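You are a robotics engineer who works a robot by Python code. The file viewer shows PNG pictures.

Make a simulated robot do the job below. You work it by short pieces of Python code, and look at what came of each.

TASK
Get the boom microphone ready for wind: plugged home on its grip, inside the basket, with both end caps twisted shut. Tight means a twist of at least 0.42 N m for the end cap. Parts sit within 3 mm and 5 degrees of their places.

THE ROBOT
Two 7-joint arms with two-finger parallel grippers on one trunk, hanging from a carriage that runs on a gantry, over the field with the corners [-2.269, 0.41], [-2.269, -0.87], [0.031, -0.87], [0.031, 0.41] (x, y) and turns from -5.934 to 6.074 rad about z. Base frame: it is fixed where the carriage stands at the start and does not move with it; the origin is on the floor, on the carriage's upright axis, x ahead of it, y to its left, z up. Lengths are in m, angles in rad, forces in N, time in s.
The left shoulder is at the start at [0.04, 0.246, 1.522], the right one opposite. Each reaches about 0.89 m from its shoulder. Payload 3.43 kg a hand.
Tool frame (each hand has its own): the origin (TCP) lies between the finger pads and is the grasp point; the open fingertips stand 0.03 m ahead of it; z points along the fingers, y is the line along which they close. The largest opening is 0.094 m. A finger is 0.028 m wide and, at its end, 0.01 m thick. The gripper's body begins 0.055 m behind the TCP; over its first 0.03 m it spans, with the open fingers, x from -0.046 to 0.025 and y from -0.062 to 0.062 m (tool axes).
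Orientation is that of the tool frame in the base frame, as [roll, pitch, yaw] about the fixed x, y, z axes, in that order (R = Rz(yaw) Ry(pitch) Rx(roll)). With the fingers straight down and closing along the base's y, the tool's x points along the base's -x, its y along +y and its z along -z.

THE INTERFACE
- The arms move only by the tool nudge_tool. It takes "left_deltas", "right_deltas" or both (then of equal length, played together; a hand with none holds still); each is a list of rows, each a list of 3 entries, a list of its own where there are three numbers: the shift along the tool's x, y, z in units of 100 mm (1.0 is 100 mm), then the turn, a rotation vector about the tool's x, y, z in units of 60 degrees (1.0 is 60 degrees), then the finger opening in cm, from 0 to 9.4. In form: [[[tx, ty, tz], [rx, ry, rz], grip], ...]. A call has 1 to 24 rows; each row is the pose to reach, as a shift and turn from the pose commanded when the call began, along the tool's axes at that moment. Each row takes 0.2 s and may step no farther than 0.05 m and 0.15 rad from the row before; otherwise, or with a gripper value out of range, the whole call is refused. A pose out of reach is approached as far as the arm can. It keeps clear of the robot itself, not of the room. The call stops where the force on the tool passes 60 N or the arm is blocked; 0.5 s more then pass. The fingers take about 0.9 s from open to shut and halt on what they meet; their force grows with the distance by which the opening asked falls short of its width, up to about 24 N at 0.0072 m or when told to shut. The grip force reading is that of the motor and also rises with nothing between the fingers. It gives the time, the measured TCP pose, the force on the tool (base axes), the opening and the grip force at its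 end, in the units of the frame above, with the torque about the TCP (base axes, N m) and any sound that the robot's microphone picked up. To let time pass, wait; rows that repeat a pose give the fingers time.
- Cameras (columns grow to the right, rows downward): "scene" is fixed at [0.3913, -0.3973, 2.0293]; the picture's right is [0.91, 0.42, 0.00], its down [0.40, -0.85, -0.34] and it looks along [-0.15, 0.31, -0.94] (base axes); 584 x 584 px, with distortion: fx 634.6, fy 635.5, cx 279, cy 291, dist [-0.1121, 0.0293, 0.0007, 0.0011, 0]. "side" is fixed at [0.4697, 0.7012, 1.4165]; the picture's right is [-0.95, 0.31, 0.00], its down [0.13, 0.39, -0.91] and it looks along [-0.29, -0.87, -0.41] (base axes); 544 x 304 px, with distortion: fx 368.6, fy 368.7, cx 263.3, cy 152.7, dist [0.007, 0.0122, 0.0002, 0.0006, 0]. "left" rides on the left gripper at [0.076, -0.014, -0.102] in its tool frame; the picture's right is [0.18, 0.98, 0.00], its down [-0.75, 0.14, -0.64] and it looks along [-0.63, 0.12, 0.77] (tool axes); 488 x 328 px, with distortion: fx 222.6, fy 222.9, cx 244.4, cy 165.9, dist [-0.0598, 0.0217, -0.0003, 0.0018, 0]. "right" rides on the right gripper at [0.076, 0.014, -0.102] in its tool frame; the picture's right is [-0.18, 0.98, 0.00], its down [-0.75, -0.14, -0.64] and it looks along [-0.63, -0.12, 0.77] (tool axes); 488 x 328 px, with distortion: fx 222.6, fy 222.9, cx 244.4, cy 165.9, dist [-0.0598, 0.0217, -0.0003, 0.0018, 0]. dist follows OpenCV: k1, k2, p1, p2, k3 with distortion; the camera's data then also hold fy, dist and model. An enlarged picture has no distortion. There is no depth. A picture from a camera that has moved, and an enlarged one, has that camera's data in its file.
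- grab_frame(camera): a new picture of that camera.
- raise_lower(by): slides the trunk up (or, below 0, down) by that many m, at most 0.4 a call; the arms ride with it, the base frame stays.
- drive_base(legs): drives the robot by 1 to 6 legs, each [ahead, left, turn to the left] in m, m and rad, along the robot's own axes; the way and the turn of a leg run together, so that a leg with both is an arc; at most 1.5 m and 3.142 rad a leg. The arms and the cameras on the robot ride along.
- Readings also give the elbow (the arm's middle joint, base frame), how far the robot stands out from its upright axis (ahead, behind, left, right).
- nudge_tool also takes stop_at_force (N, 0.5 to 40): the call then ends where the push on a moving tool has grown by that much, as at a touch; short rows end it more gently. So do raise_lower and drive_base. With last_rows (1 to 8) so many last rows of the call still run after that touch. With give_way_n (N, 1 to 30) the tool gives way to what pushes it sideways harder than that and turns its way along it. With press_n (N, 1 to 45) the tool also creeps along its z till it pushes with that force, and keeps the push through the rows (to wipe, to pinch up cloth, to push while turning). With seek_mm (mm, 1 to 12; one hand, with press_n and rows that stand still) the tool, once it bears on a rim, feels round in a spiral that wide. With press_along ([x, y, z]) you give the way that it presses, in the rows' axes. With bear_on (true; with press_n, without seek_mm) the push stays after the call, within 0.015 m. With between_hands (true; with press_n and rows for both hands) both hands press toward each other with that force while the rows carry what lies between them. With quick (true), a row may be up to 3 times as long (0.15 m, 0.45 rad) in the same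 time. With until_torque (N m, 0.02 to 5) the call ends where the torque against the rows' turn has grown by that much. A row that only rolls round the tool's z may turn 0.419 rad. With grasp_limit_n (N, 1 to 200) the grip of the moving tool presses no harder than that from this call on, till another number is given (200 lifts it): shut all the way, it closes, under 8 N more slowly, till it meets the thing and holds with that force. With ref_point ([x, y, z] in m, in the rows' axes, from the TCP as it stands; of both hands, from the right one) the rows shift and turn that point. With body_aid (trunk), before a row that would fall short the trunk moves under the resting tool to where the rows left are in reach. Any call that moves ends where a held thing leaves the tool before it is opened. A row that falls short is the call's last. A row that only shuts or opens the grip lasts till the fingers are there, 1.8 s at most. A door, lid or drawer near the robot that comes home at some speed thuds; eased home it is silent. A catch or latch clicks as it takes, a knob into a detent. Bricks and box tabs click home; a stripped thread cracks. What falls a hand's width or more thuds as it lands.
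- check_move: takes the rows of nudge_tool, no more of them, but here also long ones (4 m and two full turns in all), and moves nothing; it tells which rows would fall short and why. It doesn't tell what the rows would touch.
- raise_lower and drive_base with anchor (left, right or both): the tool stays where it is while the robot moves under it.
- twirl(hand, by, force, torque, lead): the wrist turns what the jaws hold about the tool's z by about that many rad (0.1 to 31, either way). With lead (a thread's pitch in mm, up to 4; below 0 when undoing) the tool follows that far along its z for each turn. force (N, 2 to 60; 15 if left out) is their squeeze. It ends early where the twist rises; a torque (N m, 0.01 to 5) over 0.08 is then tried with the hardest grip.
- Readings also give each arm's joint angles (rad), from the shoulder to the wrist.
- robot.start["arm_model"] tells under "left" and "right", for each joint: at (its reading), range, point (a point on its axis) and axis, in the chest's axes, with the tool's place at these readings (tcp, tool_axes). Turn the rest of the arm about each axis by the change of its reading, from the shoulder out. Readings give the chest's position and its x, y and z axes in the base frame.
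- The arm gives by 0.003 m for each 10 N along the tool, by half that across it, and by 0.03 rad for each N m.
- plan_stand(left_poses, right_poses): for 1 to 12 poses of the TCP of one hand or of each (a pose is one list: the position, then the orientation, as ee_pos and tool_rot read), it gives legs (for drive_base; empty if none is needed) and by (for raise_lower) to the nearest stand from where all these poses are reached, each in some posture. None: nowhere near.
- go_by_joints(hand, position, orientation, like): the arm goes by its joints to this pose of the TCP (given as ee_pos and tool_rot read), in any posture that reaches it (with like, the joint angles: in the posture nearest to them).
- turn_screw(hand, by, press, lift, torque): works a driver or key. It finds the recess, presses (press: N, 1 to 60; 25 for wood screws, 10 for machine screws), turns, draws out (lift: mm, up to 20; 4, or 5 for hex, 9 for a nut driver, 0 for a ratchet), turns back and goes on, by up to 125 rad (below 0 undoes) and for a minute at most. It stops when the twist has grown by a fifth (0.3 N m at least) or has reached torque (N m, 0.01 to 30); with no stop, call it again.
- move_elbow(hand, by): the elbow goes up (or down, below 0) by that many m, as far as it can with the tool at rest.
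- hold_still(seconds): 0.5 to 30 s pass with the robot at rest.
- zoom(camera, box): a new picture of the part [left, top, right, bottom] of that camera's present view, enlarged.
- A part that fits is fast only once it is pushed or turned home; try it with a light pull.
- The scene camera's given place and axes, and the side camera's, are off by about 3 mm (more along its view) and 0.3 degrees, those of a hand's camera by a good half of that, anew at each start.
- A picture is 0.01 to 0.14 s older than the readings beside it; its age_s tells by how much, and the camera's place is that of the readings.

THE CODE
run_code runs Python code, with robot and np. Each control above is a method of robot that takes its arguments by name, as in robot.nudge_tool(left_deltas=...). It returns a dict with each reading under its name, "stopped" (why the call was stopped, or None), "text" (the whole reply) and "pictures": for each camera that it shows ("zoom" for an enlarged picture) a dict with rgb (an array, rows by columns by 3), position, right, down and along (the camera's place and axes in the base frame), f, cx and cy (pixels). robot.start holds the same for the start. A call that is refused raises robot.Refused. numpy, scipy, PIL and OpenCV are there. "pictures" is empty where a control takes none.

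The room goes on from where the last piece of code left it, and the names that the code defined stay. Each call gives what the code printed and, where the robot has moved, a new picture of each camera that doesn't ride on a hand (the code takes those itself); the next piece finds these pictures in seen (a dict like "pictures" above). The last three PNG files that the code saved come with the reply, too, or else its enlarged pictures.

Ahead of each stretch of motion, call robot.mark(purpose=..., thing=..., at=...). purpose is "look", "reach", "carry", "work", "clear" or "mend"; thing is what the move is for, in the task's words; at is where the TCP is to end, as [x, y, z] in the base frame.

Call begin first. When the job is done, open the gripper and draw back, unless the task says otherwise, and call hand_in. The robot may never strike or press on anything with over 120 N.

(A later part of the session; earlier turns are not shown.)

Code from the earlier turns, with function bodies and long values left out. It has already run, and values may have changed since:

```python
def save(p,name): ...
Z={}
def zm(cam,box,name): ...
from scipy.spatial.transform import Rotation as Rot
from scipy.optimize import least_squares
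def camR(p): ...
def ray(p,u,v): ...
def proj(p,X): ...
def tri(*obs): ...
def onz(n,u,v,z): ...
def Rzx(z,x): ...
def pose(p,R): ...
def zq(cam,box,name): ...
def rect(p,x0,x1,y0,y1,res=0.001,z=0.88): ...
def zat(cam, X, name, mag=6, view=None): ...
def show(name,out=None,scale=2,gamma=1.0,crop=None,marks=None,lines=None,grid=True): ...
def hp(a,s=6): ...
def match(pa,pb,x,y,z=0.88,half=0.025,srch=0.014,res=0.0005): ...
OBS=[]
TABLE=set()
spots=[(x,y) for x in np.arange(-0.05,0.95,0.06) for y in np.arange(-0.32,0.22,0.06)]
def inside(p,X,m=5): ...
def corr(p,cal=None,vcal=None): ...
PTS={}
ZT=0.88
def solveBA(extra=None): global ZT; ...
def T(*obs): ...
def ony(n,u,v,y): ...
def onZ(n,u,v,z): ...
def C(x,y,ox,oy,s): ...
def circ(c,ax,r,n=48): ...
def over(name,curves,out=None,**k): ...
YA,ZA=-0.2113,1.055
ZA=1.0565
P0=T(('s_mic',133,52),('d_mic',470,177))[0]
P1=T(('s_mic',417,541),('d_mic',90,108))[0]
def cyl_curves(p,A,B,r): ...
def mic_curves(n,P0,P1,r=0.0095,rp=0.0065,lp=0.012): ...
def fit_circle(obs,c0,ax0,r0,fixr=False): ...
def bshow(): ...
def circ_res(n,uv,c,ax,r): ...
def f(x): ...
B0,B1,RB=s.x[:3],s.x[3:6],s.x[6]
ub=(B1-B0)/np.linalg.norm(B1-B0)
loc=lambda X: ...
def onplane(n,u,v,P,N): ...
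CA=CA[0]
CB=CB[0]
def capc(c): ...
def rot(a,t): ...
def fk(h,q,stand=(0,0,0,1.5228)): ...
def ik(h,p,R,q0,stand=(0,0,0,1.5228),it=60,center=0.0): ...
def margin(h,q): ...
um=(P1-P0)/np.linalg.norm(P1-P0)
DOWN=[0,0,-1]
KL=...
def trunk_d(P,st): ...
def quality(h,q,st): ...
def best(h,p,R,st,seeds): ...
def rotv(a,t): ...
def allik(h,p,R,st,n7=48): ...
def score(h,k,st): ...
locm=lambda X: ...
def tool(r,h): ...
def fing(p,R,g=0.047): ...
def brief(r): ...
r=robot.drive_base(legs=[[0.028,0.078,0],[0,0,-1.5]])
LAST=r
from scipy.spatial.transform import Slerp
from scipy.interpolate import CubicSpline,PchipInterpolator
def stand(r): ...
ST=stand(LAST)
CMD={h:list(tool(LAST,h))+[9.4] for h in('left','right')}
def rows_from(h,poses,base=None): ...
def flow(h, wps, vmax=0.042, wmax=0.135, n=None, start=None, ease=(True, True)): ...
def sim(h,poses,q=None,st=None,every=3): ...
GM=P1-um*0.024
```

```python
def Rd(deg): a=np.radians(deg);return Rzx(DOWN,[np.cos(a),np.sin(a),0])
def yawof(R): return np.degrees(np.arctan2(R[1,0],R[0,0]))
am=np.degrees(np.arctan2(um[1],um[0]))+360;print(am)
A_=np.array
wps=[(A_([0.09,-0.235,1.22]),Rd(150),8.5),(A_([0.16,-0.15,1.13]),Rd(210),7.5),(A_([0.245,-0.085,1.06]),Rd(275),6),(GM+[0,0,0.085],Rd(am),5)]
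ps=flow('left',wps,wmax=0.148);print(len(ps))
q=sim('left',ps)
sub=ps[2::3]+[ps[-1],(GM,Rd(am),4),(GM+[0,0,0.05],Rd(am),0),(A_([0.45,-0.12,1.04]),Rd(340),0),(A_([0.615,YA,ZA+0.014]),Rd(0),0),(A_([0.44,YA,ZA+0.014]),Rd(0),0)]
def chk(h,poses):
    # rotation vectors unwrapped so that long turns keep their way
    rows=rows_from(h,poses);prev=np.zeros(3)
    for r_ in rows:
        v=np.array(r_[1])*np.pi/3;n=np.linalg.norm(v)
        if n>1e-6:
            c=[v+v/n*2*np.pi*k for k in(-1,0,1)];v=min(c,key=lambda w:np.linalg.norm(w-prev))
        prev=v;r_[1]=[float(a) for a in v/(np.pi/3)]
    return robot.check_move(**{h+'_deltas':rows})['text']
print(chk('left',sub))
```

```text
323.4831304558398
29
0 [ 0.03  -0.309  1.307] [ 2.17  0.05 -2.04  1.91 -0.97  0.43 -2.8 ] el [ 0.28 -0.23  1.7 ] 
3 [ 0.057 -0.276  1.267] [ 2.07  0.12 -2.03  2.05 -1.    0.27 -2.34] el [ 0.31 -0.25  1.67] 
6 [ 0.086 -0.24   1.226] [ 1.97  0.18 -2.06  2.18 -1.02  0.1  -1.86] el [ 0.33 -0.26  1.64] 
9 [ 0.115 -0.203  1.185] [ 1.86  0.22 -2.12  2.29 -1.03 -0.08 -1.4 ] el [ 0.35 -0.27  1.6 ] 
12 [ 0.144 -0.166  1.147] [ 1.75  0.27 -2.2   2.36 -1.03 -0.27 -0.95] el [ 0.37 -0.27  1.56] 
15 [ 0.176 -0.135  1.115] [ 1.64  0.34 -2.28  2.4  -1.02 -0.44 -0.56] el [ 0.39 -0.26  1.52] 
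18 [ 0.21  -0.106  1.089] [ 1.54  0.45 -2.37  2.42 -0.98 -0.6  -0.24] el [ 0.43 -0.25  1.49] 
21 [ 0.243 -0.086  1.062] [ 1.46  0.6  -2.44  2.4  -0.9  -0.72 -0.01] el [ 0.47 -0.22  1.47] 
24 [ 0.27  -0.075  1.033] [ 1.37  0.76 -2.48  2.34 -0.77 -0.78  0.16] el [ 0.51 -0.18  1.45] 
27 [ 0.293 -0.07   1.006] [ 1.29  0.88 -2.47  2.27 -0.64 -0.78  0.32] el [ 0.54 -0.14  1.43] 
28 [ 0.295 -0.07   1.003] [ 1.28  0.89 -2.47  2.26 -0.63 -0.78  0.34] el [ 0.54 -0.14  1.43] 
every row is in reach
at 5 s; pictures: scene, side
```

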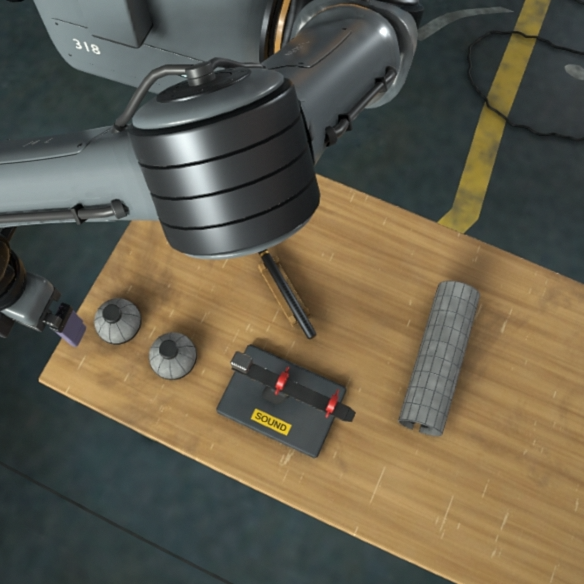

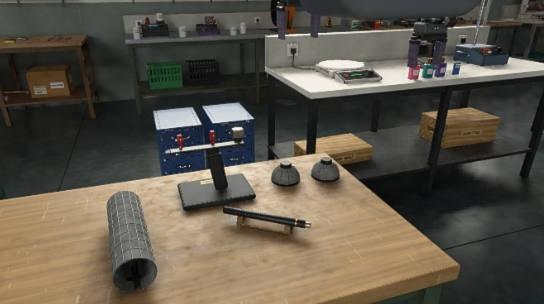

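```python
def go(h,poses,**k):
    global LAST,ST
    r=robot.nudge_tool(**{h+'_deltas':rows_from(h,poses)},**k);LAST=r
    if r['stopped'] is None and not any(a in k for a in('press_n','give_way_n')): CMD[h]=[np.array(poses[-1][0],float),poses[-1][1],poses[-1][2]]
    else: CMD[h]=list(tool(r,h))+[poses[-1][2]]
    p,R=tool(r,h)
    print('t',r['t'],'stopped',r['stopped'],'| p',p,'err mm',np.round((p-poses[-1][0])*1000,1),'mrad',np.round(Rot.from_matrix(R@poses[-1][1].T).as_rotvec()*1000,1))
    print('   F',r[h+'_ft_force'],'T',r[h+'_torque'],'gap',r[h+'_finger_gap'],r[h+'_finger_force'],'q',r[h+'_joint angles'])
    ex=[l for l in r['text'].split('\n') if not l.startswith(('t:','left_','right_','trunk','robot x','stands','chest'))]
    if ex: print('   ',ex)
    return r
def handview(h,name):
    p=robot.grab_frame(camera=h)['pictures'][h];p['cam']=h;p['view']=name;Z[name]=p;return p
ps=flow('left',wps,wmax=0.135,n=31)
robot.mark(purpose='reach',thing='microphone',at=[float(v) for v in GM])
r=go('left',ps[:19]);handview('left','L1')
if r['stopped'] is None:
    r=go('left',ps[19:]);handview('left','L2')
show('L1','a.png',2);over('L2',mic_curves('L2',P0,P1),'b.png',scale=2)
```

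```text
t 8.9 stopped None | p [ 0.1971 -0.1175  1.0969] err mm [ 1.3  0.2 -2.6] mrad [-1.1  3.8  4.9]
   F [-0.3, 0.6, -1.3] T [-0.02, 0.0, -0.02] gap 0.0741 0.0 q [1.491, 0.476, -2.238, 2.41, -1.107, -0.559, -0.393]
    ["left joints allow a turn about the tool's z of: [2.618, -3.316]"]
t 11.9 stopped None | p [ 0.2946 -0.0704  1.0019] err mm [-0.2 -0.3 -0.9] mrad [2.1 7.2 1.3]
   F [0.5, 0.1, 0.0] T [-0.01, 0.03, 0.0] gap 0.0496 0.1 q [1.037, 1.035, -2.15, 2.25, -0.773, -0.812, 0.234]
    ["left joints allow a turn about the tool's z of: [3.316, -2.793]"]
at 12 s; pictures: scene, side, a.png, b.png
```

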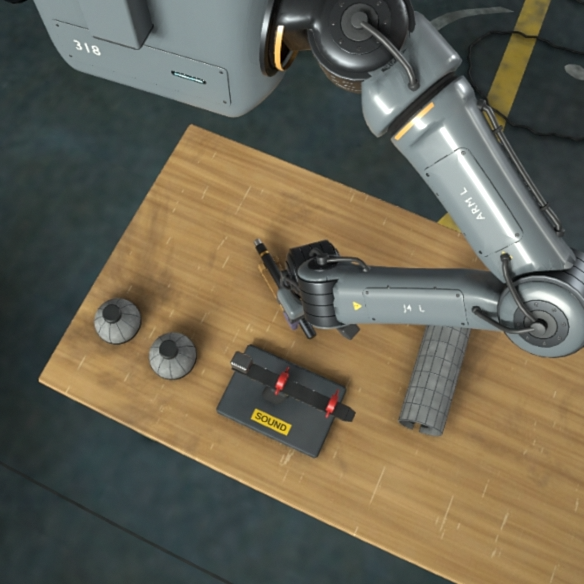

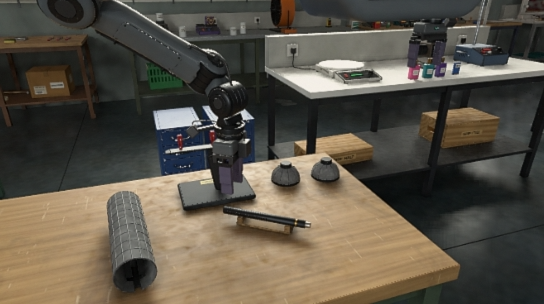

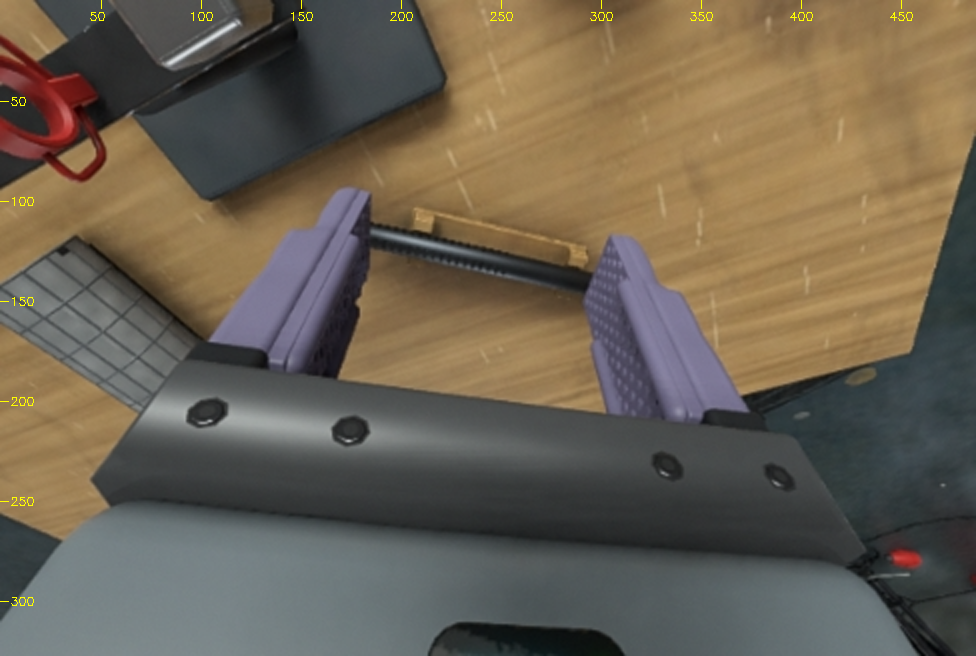

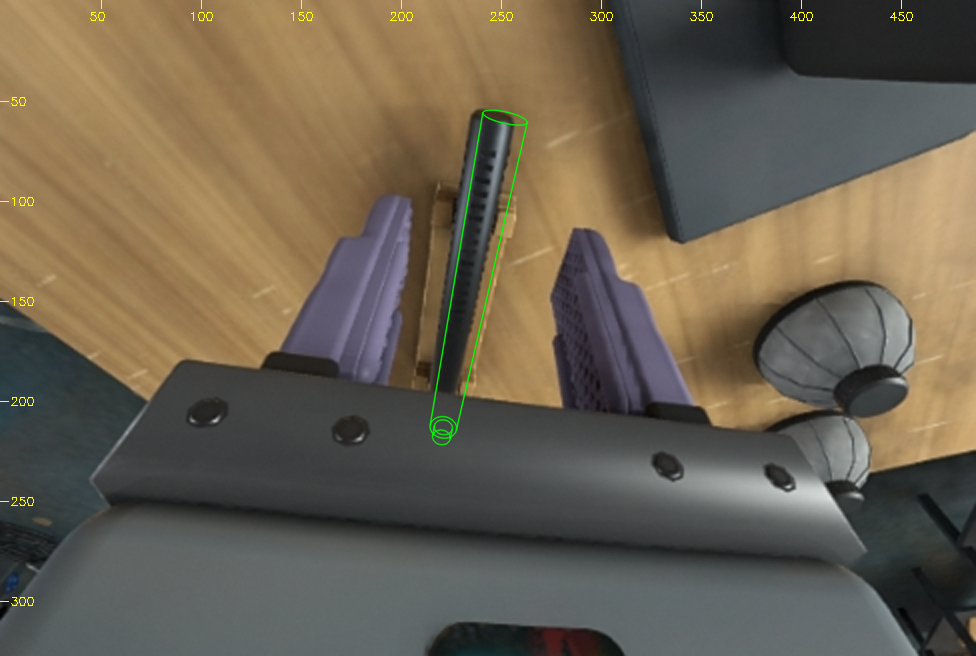

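```python
def add_table(name,zoomed=True,thr=0.7,maxd=0.6):
    full=Z[name];cam=full['cam'];n=0
    for (x,y) in spots:
        key='t%.2f_%.2f'%(x,y);X=np.array([x,y,ZT])
        if 's_'+key not in Z or not inside(full,X,15) or np.linalg.norm(X-full['position'])>maxd: continue
        ps=corr('s_'+key);nm=name+'_'+key
        if not zoomed: nm=name
        else:
            dist=np.linalg.norm(X-full['position']);zat(cam,X,nm,mag=float(np.clip(dist/0.075,1.5,4)),view=full['view'])
        pb=corr(nm);r=match(ps,pb,x,y,z=ZT,half=0.02,srch=0.009)
        if r and r[0]>thr and r[1]>0.008:
            print(name,key,np.round(r[:2],2),np.round(np.array(r[2:])*1000,1));n+=1
            k2=name+key
            OBS.append((k2,nm,*proj(pb,[x+r[2],y+r[3],ZT])[0],0.0005));OBS.append((k2,'s_'+key,*proj(ps,X)[0],0.0003));TABLE.add(k2)
        elif zoomed: del Z[nm]
    return n
add_table('L2');add_table('L1',zoomed=False)
solveBA()
show('L2','a.png',2)
```

```text
L2 t0.31_0.10 [0.89 0.01] [2.2 5.2]
L2 t0.31_0.16 [0.86 0.02] [2.2 5.1]
L2 t0.31_0.22 [0.96 0.06] [2.  5.3]
L2 t0.37_0.04 [0.87 0.02] [2.7 4.6]
L1 t-0.05_-0.02 [0.75 0.03] [ 1.9 -0.5]
L1 t-0.05_0.04 [0.94 0.03] [1.5 0. ]
L1 t-0.05_0.10 [0.88 0.04] [ 1.4 -0. ]
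L1 t-0.05_0.16 [0.79 0.04] [1.4 0.2]
L1 t0.01_-0.02 [0.8  0.02] [ 1.6 -0.2]
L1 t0.01_0.04 [0.87 0.02] [ 1.9 -0.1]
L1 t0.01_0.10 [0.82 0.03] [ 1.6 -0.3]
L1 t0.01_0.16 [0.74 0.01] [ 1.4 -0.1]
L1 t0.07_-0.08 [0.94 0.03] [2.1 0. ]
L1 t0.07_-0.02 [0.91 0.04] [ 1.9 -0.1]
L1 t0.07_0.04 [0.95 0.03] [1.8 0. ]
L1 t0.13_-0.08 [0.9  0.02] [ 2.1 -0.2]
L1 t0.13_-0.02 [0.86 0.02] [ 2. -0.]
L1 t0.19_-0.08 [0.92 0.01] [ 2.2 -0.1]
L1 t0.25_0.10 [0.78 0.04] [2.3 0.2]
L1 t0.31_0.04 [0.8  0.01] [2.2 0.2]
ZT 0.881 +- 0.0017 rms mm 0.14108061900031296 max 0.9453159770480859
scene [-0.1 -0.9 -2.1  4.1 -1.4 -0. ] +- [1.2 1.4 2.  1.2 1.1 1.5]
side [ 1.2  0.2 -0.7 -1.2 -0.6 -3.9] +- [1.5 1.5 1.9 1.  1.6 0.7]
left [ 0.7  2.1  4.4  1.1 -3.7  0.7] +- [0.7 0.9 1.  1.4 1.5 1.5]
right [ 2.5 -1.1 -2.6 -0.4 -3.2 -0.2] +- [1.1 1.1 1.3 1.9 1.9 2.1]
L1 [ 0.   0.1  0.2  0.4  0.4 -0.3]
L2 [ 0.2 -0.2  0.1 -0.3 -0.5 -0.4]
left0 [-0.2  0.1 -0.1  0.  -0.5  0.8]
right0 [ 0.1 -0.1 -0.1 -0.1 -0.5 -0. ]
shM [ 0.4238 -0.2212  1.0288]
shP [ 0.4237 -0.1971  1.0282]
tipM [ 0.4357 -0.2172  1.027 ]
tipP [ 0.4356 -0.2012  1.027 ]
at 12 s; pictures: a.png
```

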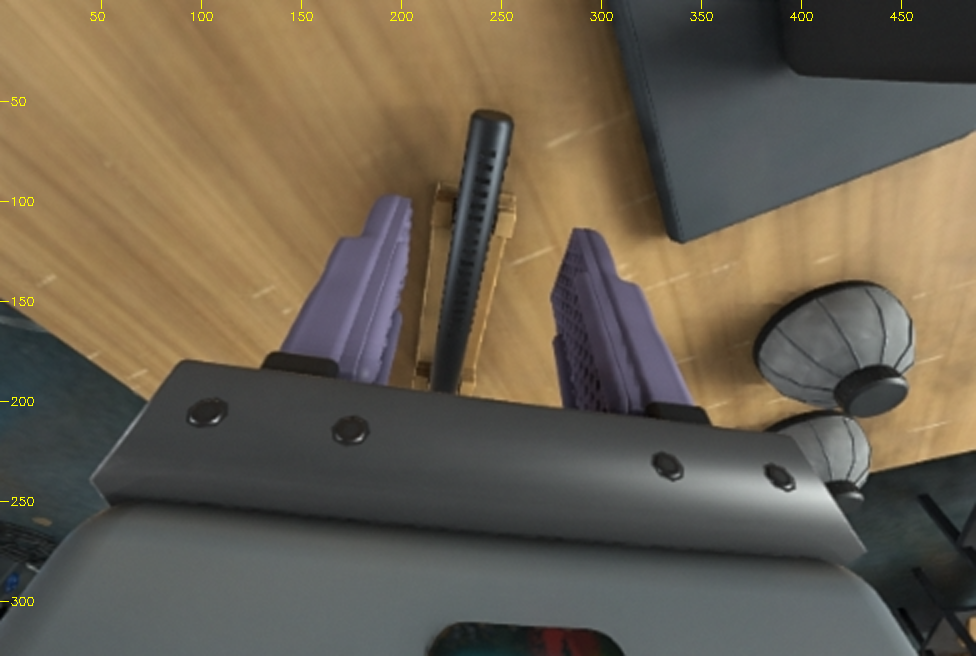

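```python
def remeasure():
    global P0,P1,um,B0,B1,RB,ub,CA,CB,YA,ZA,XS
    P0=T(('s_mic',133,52),('d_mic',470,177))[0];P1=T(('s_mic',417,541),('d_mic',90,108))[0]
    um=P1-P0;um[2]=0;um/=np.linalg.norm(um)
    s=least_squares(fB,np.r_[B0,B1,RB],x_scale=0.001,diff_step=1e-4);B0,B1,RB=s.x[:3],s.x[3:6],s.x[6];ub=B1-B0;ub[2]=0;ub/=np.linalg.norm(ub)
    CA=T(('s_caps',131,163),('d_caps',400,83))[0]+[-0.0003,-0.0002,0];CB=T(('s_caps',408,333),('d_caps',156,106))[0]+[-0.0003,-0.0002,0]
    S_=T(('s_sock',*C(350,265,50,100,2)),('d_sock',*C(567,296,120,30,3)))[0]
    YA=(PTS['shM'][1]+PTS['shP'][1])/2;ZA=(PTS['shM'][2]+PTS['shP'][2])/2+0.028;XS=S_[0]
    print('mic',P0,P1,'\nbasket',B0,B1,RB,'\ncaps',CA,CB,'\naxis',YA,ZA,'socket',S_)
fB=f
remeasure()
pl,Rl=tool(LAST,'left');g=LAST['left_finger_gap']/2
zat('side',pl+[0,0,-0.02],'d_f2');zat('left',pl+[0,0,-0.025],'l_f2',mag=3,view='L2')
tipbox=lambda p,R,g:[np.array([[-.014,s*g,.03],[.014,s*g,.03],[.014,s*(g+.01),.03],[-.014,s*(g+.01),.03],[-.014,s*g,.03]])@R.T+p for s in(1,-1)]
over('d_f2',fing(pl,Rl,g)+tipbox(pl,Rl,g),'a.png',scale=3,crop=(130,30,430,260));over('l_f2',fing(pl,Rl,g)+tipbox(pl,Rl,g)+mic_curves('l_f2',P0,P1),'b.png',scale=2)
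```

```text
mic [0.1367 0.0493 0.9043] [ 0.3148 -0.0824  0.9042] 
basket [ 0.5525 -0.1584  0.9215] [0.5287 0.1099 0.9214] 0.03986288126111899 
caps [-0.0341 -0.2067  0.9383] [ 0.093  -0.221   0.9385] 
axis -0.2091797526177969 1.0564888580887017 socket [ 0.2561 -0.2096  1.0569]
at 12 s; pictures: a.png, b.png
```

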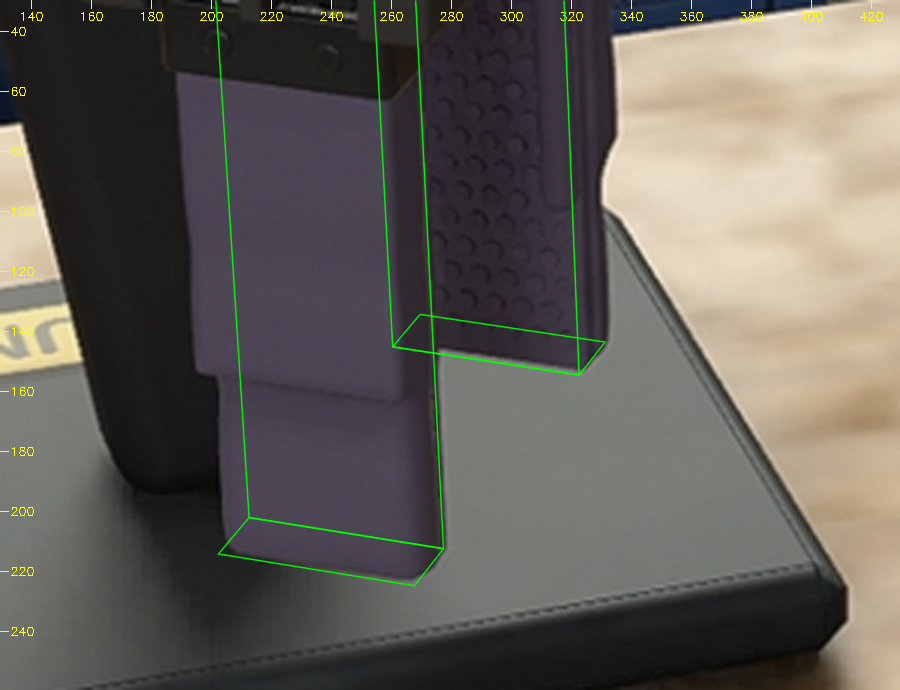

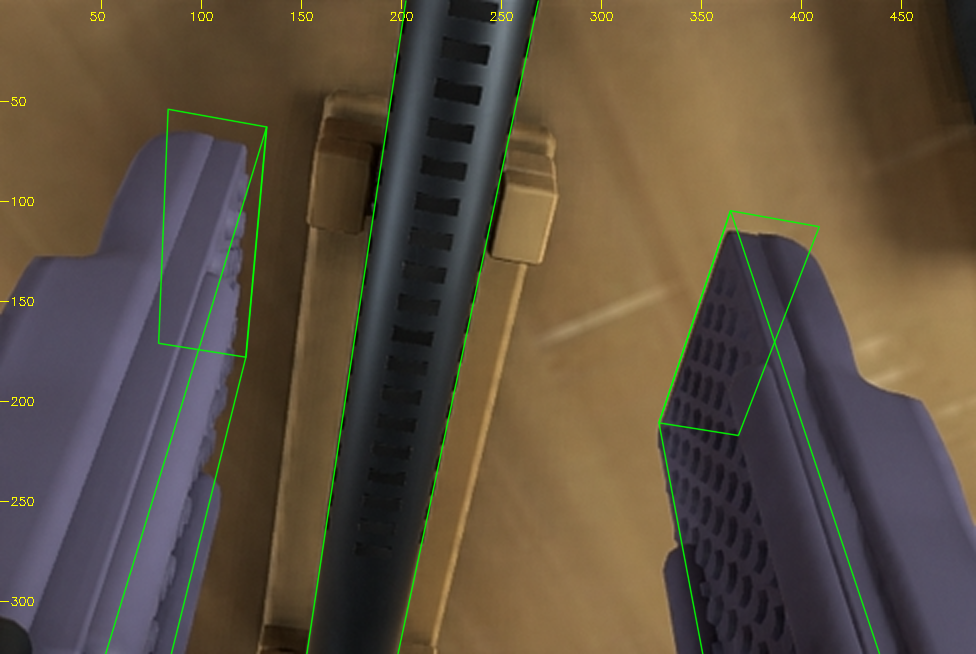

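```python
GM=P1-um*0.024;GM[2]=P1[2]+0.014;am=np.degrees(np.arctan2(um[1],um[0]))
robot.mark(purpose='reach',thing='microphone',at=[float(v) for v in GM])
ps=flow('left',[(GM+[0,0,0.03],Rd(am),3.8),(GM,Rd(am),3.4)],vmax=0.025)
r=go('left',ps+[(GM,Rd(am),0)])
zat('side',GM,'d_g',mag=4);show('d_g','a.png',2,0.7)
```

```text
t 14.2 stopped None | p [ 0.2953 -0.0681  0.9165] err mm [-0.2  0.  -1.7] mrad [-0.5  0.4 -2.2]
   F [-0.6, 0.5, 0.8] T [0.02, 0.03, 0.04] gap 0.0184 23.8 q [0.874, 0.913, -2.171, 1.974, -0.503, -0.768, 0.03]
    ["left joints allow a turn about the tool's z of: [3.142, -3.316]"]
at 14 s; pictures: scene, side, a.png
```

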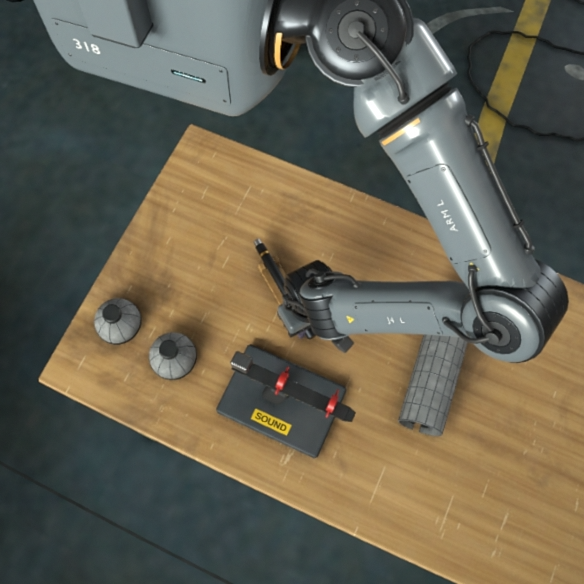

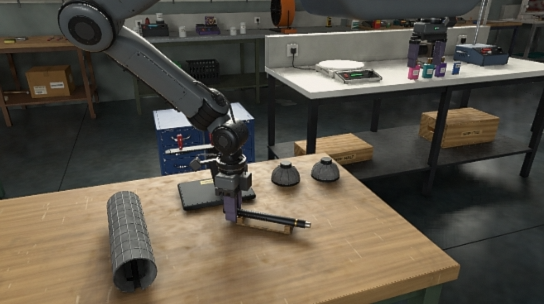

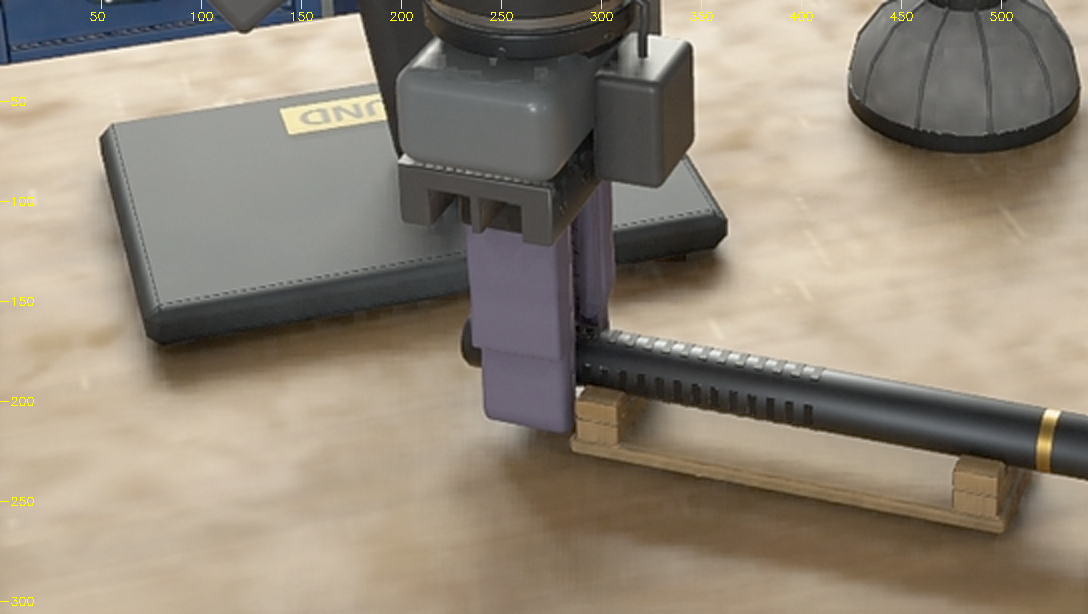

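```python
PRE=A_([0.618,YA,ZA+0.0125])
robot.mark(purpose='carry',thing='microphone',at=[float(v) for v in PRE])
pg,Rg=tool(r,'left');MIC0=Rg.T@(P0-pg);MIC1=Rg.T@(P1-pg);print(MIC0,MIC1)
r=go('left',flow('left',[(GM+[0,0,0.025],Rd(am),0),(GM+[0.012,0,0.06],Rd(am),0)],vmax=0.022))
p,R=tool(r,'left');a,b=p+R@MIC0,p+R@MIC1
zat('side',(a+b)/2,'d_g',mag=4);over('d_g',mic_curves('d_g',a,b),'a.png',scale=2,gamma=0.7)
```

```text
[-0.1974  0.0003  0.0122] [ 0.0242 -0.0002  0.0123]
t 15.6 stopped None | p [ 0.308  -0.0681  0.9766] err mm [ 0.5  0.  -1.6] mrad [-2.3 -5.8 -2.2]
   F [-0.3, 0.1, -2.1] T [-0.1, -0.11, -0.02] gap 0.0184 23.9 q [0.962, 1.056, -2.136, 2.169, -0.658, -0.805, 0.089]
    ["left joints allow a turn about the tool's z of: [3.142, -2.967]"]
at 16 s; pictures: scene, side, a.png
```

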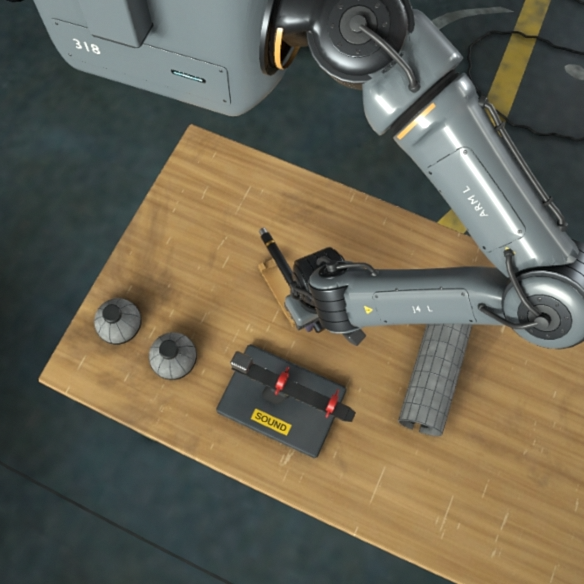

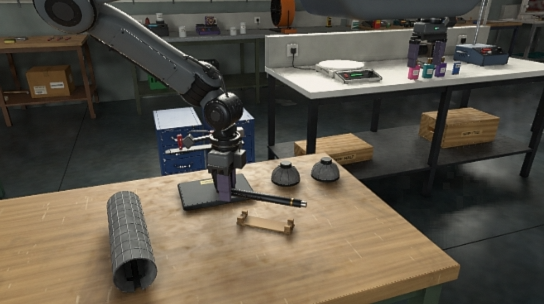

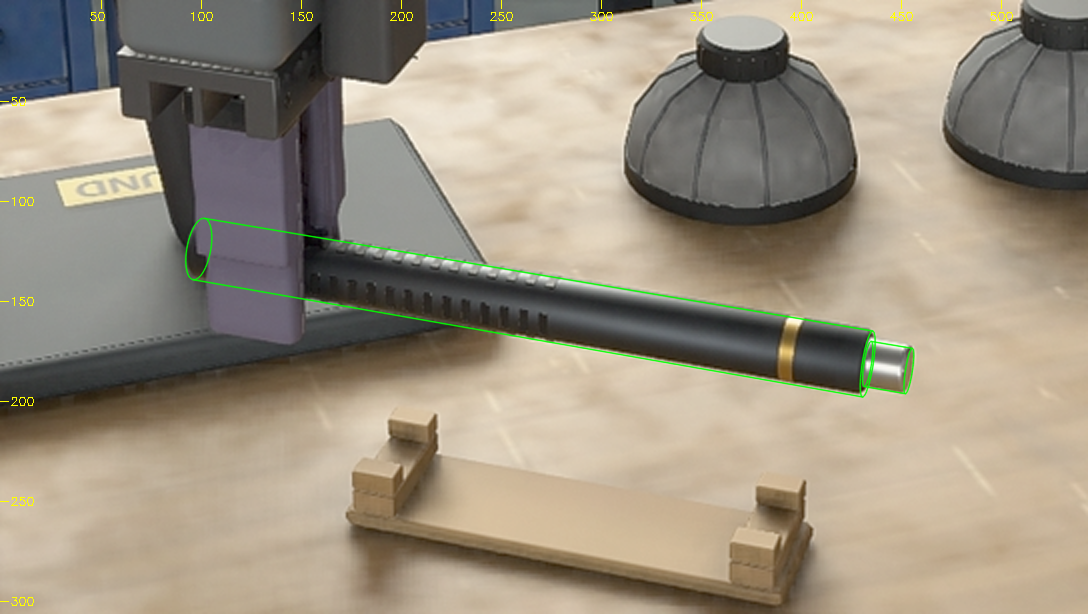

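```python
def Rw(v): return Rot.from_rotvec(v).as_matrix()
RI=Rw([0,0.006,0])@Rd(0);PRE=A_([0.618,YA,ZA+0.0123+0.0014])
wps=[(A_([0.40,-0.078,1.04]),Rd(-31),0),(A_([0.54,-0.125,1.07]),Rd(-19),0),(A_([0.618,-0.185,1.072]),Rd(-5),0),(PRE,RI,0)]
ps=flow('left',wps,vmax=0.036,wmax=0.1);print(len(ps))
for p,R,g in ps: print(np.round(p+R@MIC0,3),end=' ')
print(chk('left',ps))
r=go('left',ps)
def mic_now(r=None):
    p,R=tool(r or LAST,'left');return p+R@MIC0,p+R@MIC1
def ringc(): return [circ([x,YA,ZA],[1,0,0],rr) for x in(0.4008,0.3158) for rr in(0.0135,0.0105)]
def look_mic(X,mag=6):
    a,b=mic_now();print('plug',a,'front',b)
    zat('scene',X,'s_m',mag=mag);zat('side',X,'d_m',mag=mag)
    over('s_m',mic_curves('s_m',a,b)+ringc(),'a.png',scale=2,gamma=0.7,crop=(40,100,584,500));over('d_m',mic_curves('d_m',a,b)+ringc(),'b.png',scale=2,gamma=0.7)
look_mic([0.44,YA,ZA])
```

```text
13
[0.158 0.047 0.975] [0.177 0.042 0.994] [0.203 0.033 1.014] [0.232 0.023 1.028] [0.261 0.007 1.039] [ 0.29  -0.012  1.047] [ 0.319 -0.033  1.054] [ 0.348 -0.056  1.057] [ 0.375 -0.086  1.059] [ 0.402 -0.119  1.059] [ 0.421 -0.163  1.06 ] [ 0.421 -0.195  1.06 ] [ 0.421 -0.21   1.059] every row is in reach
t 18.6 stopped None | p [ 0.6178 -0.2077  1.0677] err mm [-0.2  1.5 -2.5] mrad [-1.6  1.   2. ]
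   F [-0.2, -0.9, -1.7] T [-0.02, -0.16, 0.03] gap 0.0184 24.0 q [1.241, 1.485, -1.829, 1.627, -0.984, -0.051, 0.054]
    ["left joints allow a turn about the tool's z of: [2.967, -2.967]"]
plug [ 0.4204 -0.2084  1.0569] front [ 0.6419 -0.2075  1.0552]
at 19 s; pictures: scene, side, a.png, b.png
```

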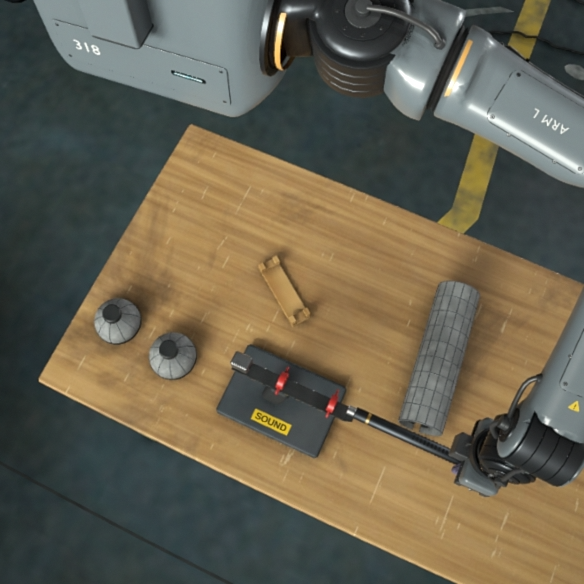

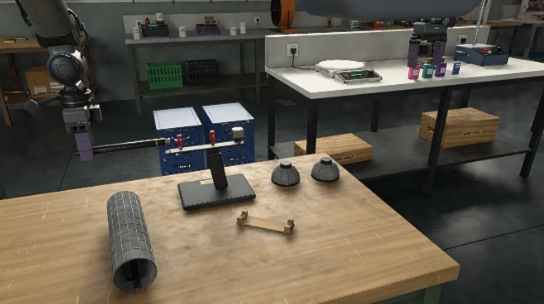

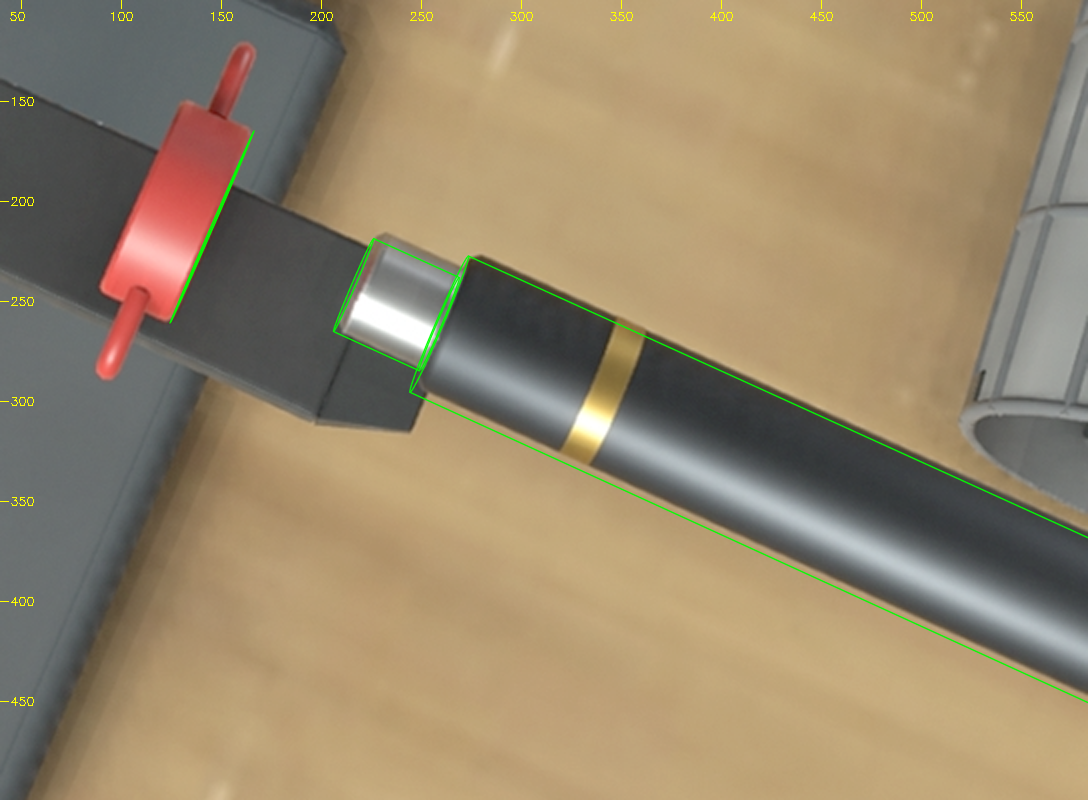

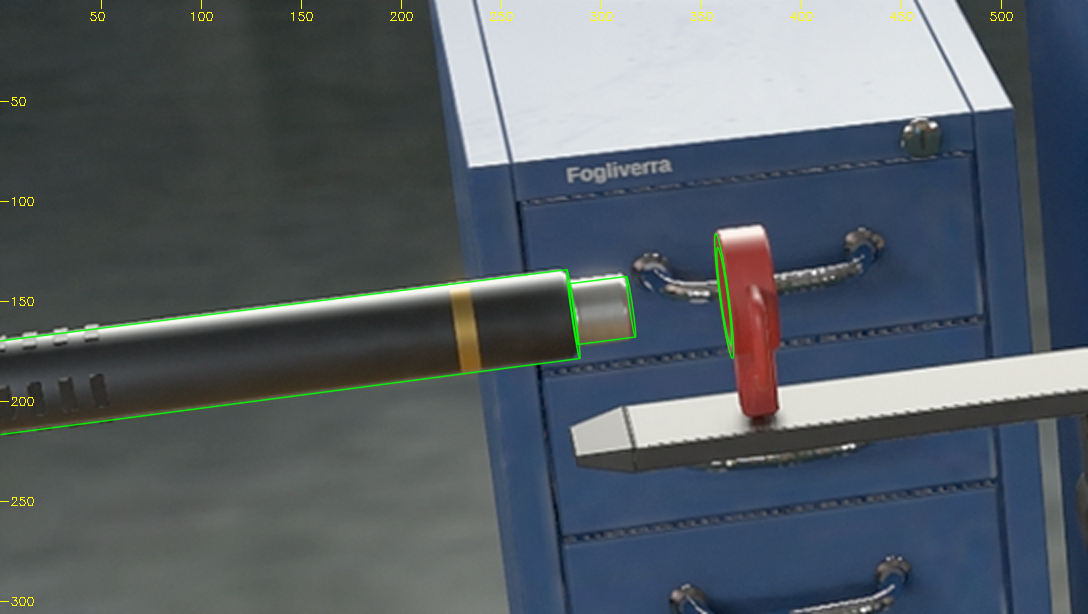

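```python
from scipy.ndimage import map_coordinates,gaussian_filter1d
def edge_pts(n,A,B,r,ts,win_mm=2.5,minstr=2.0,sides=(0,1)):
    p=corr(n);img=(p['rgb']/255.)**2.2;img=img**0.6*255;cs=cyl_curves(p,A,B,r)[2:];out=[];H,W=img.shape[:2]
    for si in sides:
        c=cs[si];q=proj(p,c);t=q[1]-q[0];t/=np.linalg.norm(t);nn=np.array([-t[1],t[0]])
        for s in ts:
            X=c[0]+(c[1]-c[0])*s;u=proj(p,X)[0];w=win_mm/1000*p['f']/np.linalg.norm(X-p['position'])
            if not(w+6<u[0]<W-w-6 and w+6<u[1]<H-w-6):continue
            d=np.arange(-w,w,0.25);g=0
            for ch in range(3):
                pr=np.mean([map_coordinates(img[...,ch],[(u[1]+d*nn[1]+k*t[1]),(u[0]+d*nn[0]+k*t[0])],order=1) for k in(-3,-1.5,0,1.5,3)],0)
                g=g+gaussian_filter1d(pr,3,order=1,mode='nearest')**2
            g=np.sqrt(g)*4;i=g.argmax()
            if g[i]>minstr and 2<i<len(d)-3: out.append((n,*(u+d[i]*nn)))
    return out
def fit_cyl(pts,A,B,r,fitr=True):
    rays=[ray(corr(n),u,v) for n,u,v in pts];O=np.array([a for a,b in rays]);D=np.array([b for a,b in rays])
    ax=(B-A)/np.linalg.norm(B-A);e1=np.cross([0,0,1],ax);e1/=np.linalg.norm(e1);e2=np.cross(ax,e1)
    def mk(x): return A+(x[0]*e1+x[1]*e2)/1000,B+(x[2]*e1+x[3]*e2)/1000
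    def res(x):
        a,b=mk(x);N=np.cross(D,b-a);N/=np.linalg.norm(N,axis=1,keepdims=True)
        return np.r_[np.abs(((O-a)*N).sum(1))*1000-r*1000-x[4],x[:4]*0.01,x[4]*(0.01 if fitr else 100)]
    s=least_squares(res,np.zeros(5),loss='soft_l1',f_scale=0.15);a,b=mk(s.x)
    print('fit n',len(pts),'dr %.2f'%s.x[4],'med res %.2f'%np.median(np.abs(s.fun[:-5])),a,b);return a,b
def meas_mic(xs):
    a,b=mic_now();pts=[]
    for i,x in enumerate(xs):
        for cam in('scene','side'):
            n='%s_mm%d'%(cam,i);zat(cam,[x,YA,ZA],n);pts+=edge_pts(n,a,b,0.0095,np.linspace(0.08,0.8,50),win_mm=2.0)
    return fit_cyl(pts,a,b,0.0095)
a,b=meas_mic([0.47,0.55])
# ring centres from their outlines
for n1,n2,x in(('s_tip','d_tip',0.3958),('s_sock','d_sock',0.3108)):
    A,B=A_([x-0.004,YA,ZA]),A_([x+0.004,YA,ZA]);ts=[0.03,0.1,0.9,0.97]
    e=edge_pts(n1,A,B,0.0135,ts,1.5)
    for sd in(0,1):
        c=cyl_curves(corr(n2),A,B,0.0135)[2+sd]
        if c[0][2]>ZA: e+=edge_pts(n2,A,B,0.0135,[0.2,0.5,0.8],1.5,sides=(sd,))
    rays=[ray(corr(n),u,v) for n,u,v in e];O=np.array([a_ for a_,b_ in rays]);D=np.array([b_ for a_,b_ in rays]);N=np.cross(D,[1,0,0]);N/=np.linalg.norm(N,axis=1,keepdims=True)
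    s=least_squares(lambda v:np.abs(((O-[x,v[0],v[1]])*N).sum(1))*1000-v[2]*1000,[YA,ZA,0.0135],x_scale=0.001,loss='soft_l1',f_scale=0.1);print('ring',x,s.x,np.round(s.fun,2))
over('scene_mm0',mic_curves('scene_mm0',a,b),'a.png',scale=1.5)
```

```text
fit n 324 dr -0.14 med res 0.09 [ 0.4204 -0.2075  1.0575] [ 0.6419 -0.2073  1.0562]
ring 0.3958 [-0.2092  1.0569  0.0136] [-0.01  0.05 -0.01 -0.01  0.    0.   -0.   -0.    0.   -0.   -0.  ]
ring 0.3108 [-0.2145  1.0837  0.0132] [ 0.03  0.03 -0.03 -0.03 -0.03  0.03  0.03 -0.03  0.03  0.03 -0.08]
at 19 s; pictures: a.png
```

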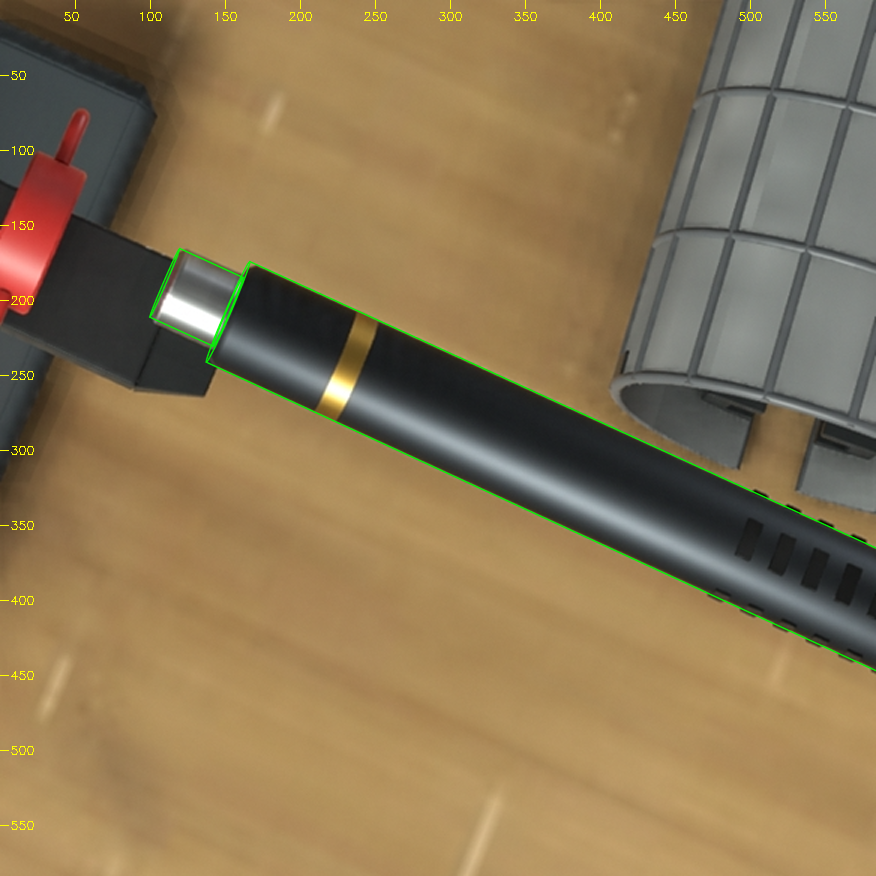

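```python
ZA=1.0569;YA=-0.2093
robot.mark(purpose='carry',thing='microphone',at=[0.442,YA,1.070])
p0,R0,_=CMD['left']
tg=A_([0.592,p0[1]-0.0010,p0[2]+0.0002]);RI=Rw([0,0.002,0])@Rd(0)
r=go('left',flow('left',[(tg,RI,0)],vmax=0.012))
a,b=meas_mic([0.46,0.53]);print(mic_now())
look_mic([0.42,YA,ZA])
```

```text
t 19.9 stopped None | p [ 0.5934 -0.2083  1.069 ] err mm [ 1.4  1.9 -1.4] mrad [-1.6  5.   0. ]
   F [0.7, -0.5, -1.8] T [0.01, -0.14, 0.02] gap 0.0184 24.1 q [1.293, 1.477, -1.894, 1.696, -0.977, -0.091, 0.12]
    ["left joints allow a turn about the tool's z of: [3.142, -2.793]"]
fit n 335 dr -0.09 med res 0.09 [ 0.396  -0.2082  1.058 ] [ 0.6175 -0.2081  1.0573]
(array([ 0.396 , -0.2087,  1.0582]), array([ 0.6175, -0.2082,  1.0565]))
plug [ 0.396  -0.2087  1.0582] front [ 0.6175 -0.2082  1.0565]
at 20 s; pictures: scene, side, a.png, b.png
```

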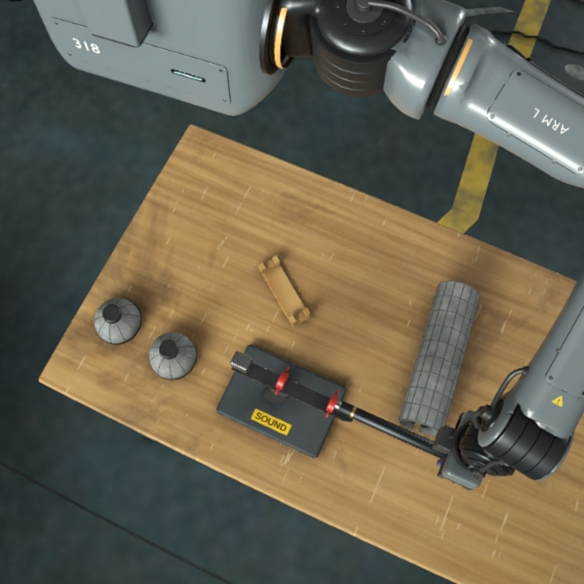

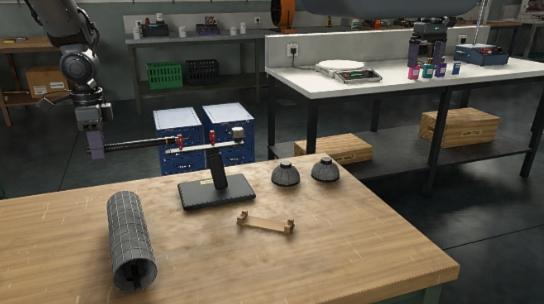

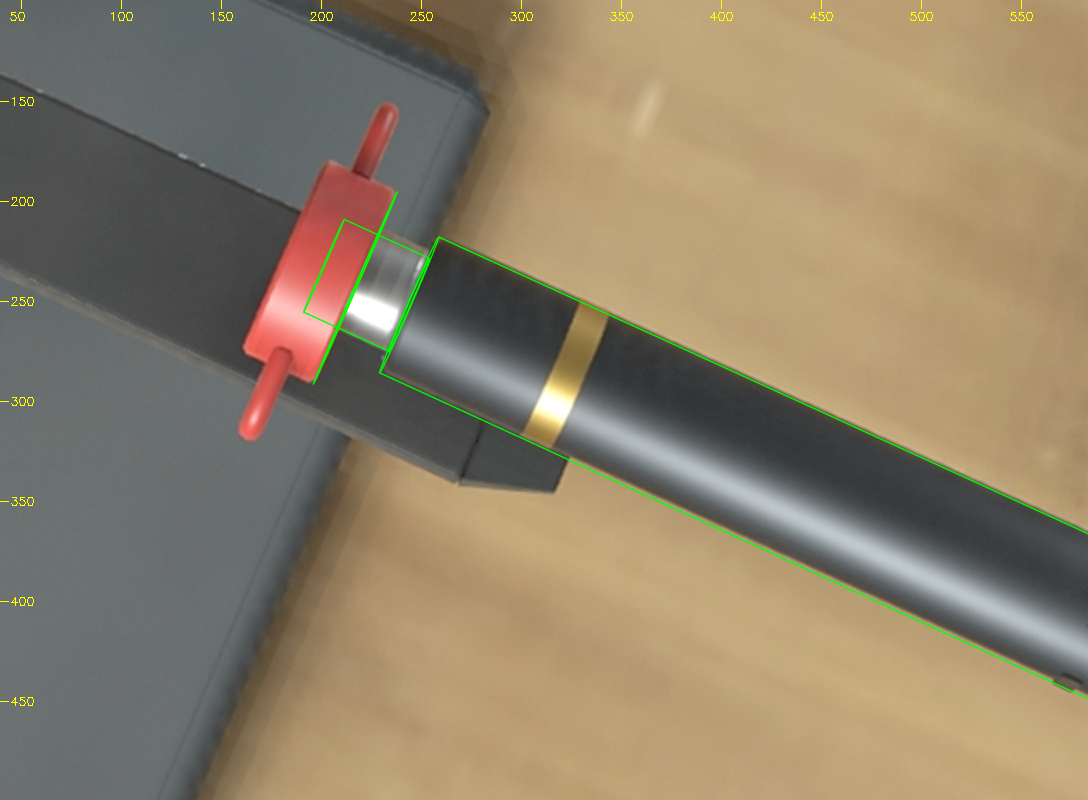

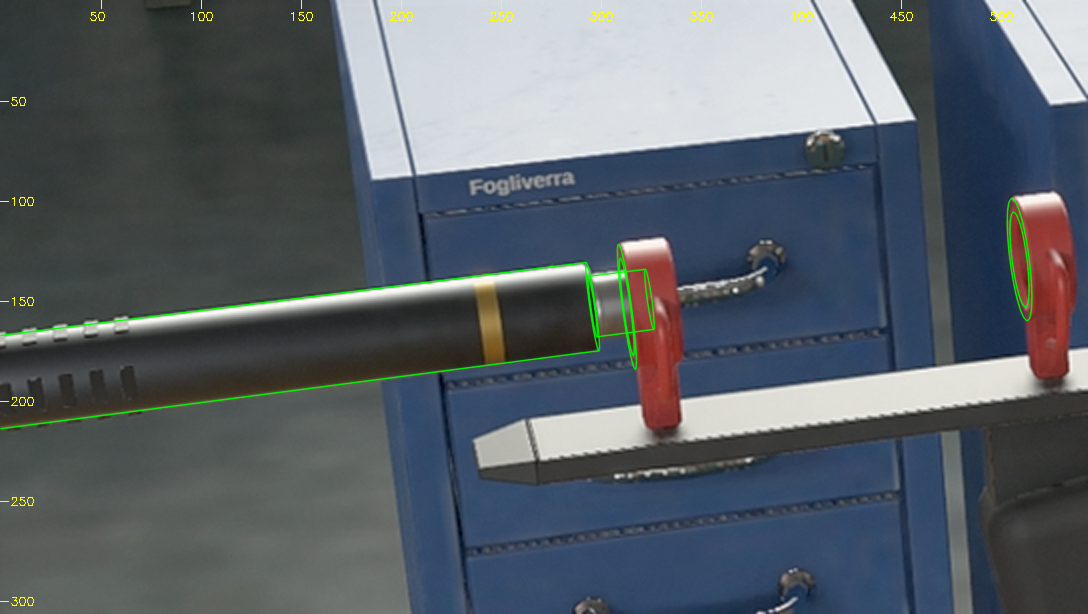

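```python
robot.mark(purpose='work',thing='microphone',at=[0.442,YA,1.069])
p0,R0,_=CMD['left'];y,z=p0[1]-0.0011,p0[2]-0.0005;RI=Rw([0,-0.001,0])@Rd(0)
ps=[(A_([x,y,z]),RI,0) for x in [0.589,0.583,0.575]+list(np.linspace(0.565,0.459,11))]
r=go('left',ps,stop_at_force=6)
print(mic_now());look_mic([0.29,YA,ZA])
```

```text
t 25.7 stopped None | p [ 0.4595 -0.2112  1.0682] err mm [ 0.5  0.1 -1.7] mrad [-1.6  8.  -1. ]
   F [0.2, 0.8, 0.7] T [-0.03, -0.06, -0.07] gap 0.0184 23.9 q [1.351, 1.349, -1.97, 1.998, -1.016, -0.283, 0.501]
    ["left joints allow a turn about the tool's z of: [3.491, -2.443]"]
(array([ 0.2621, -0.2114,  1.0574]), array([ 0.4836, -0.2111,  1.0557]))
plug [ 0.2621 -0.2114  1.0574] front [ 0.4836 -0.2111  1.0557]
at 26 s; pictures: scene, side, a.png, b.png
```

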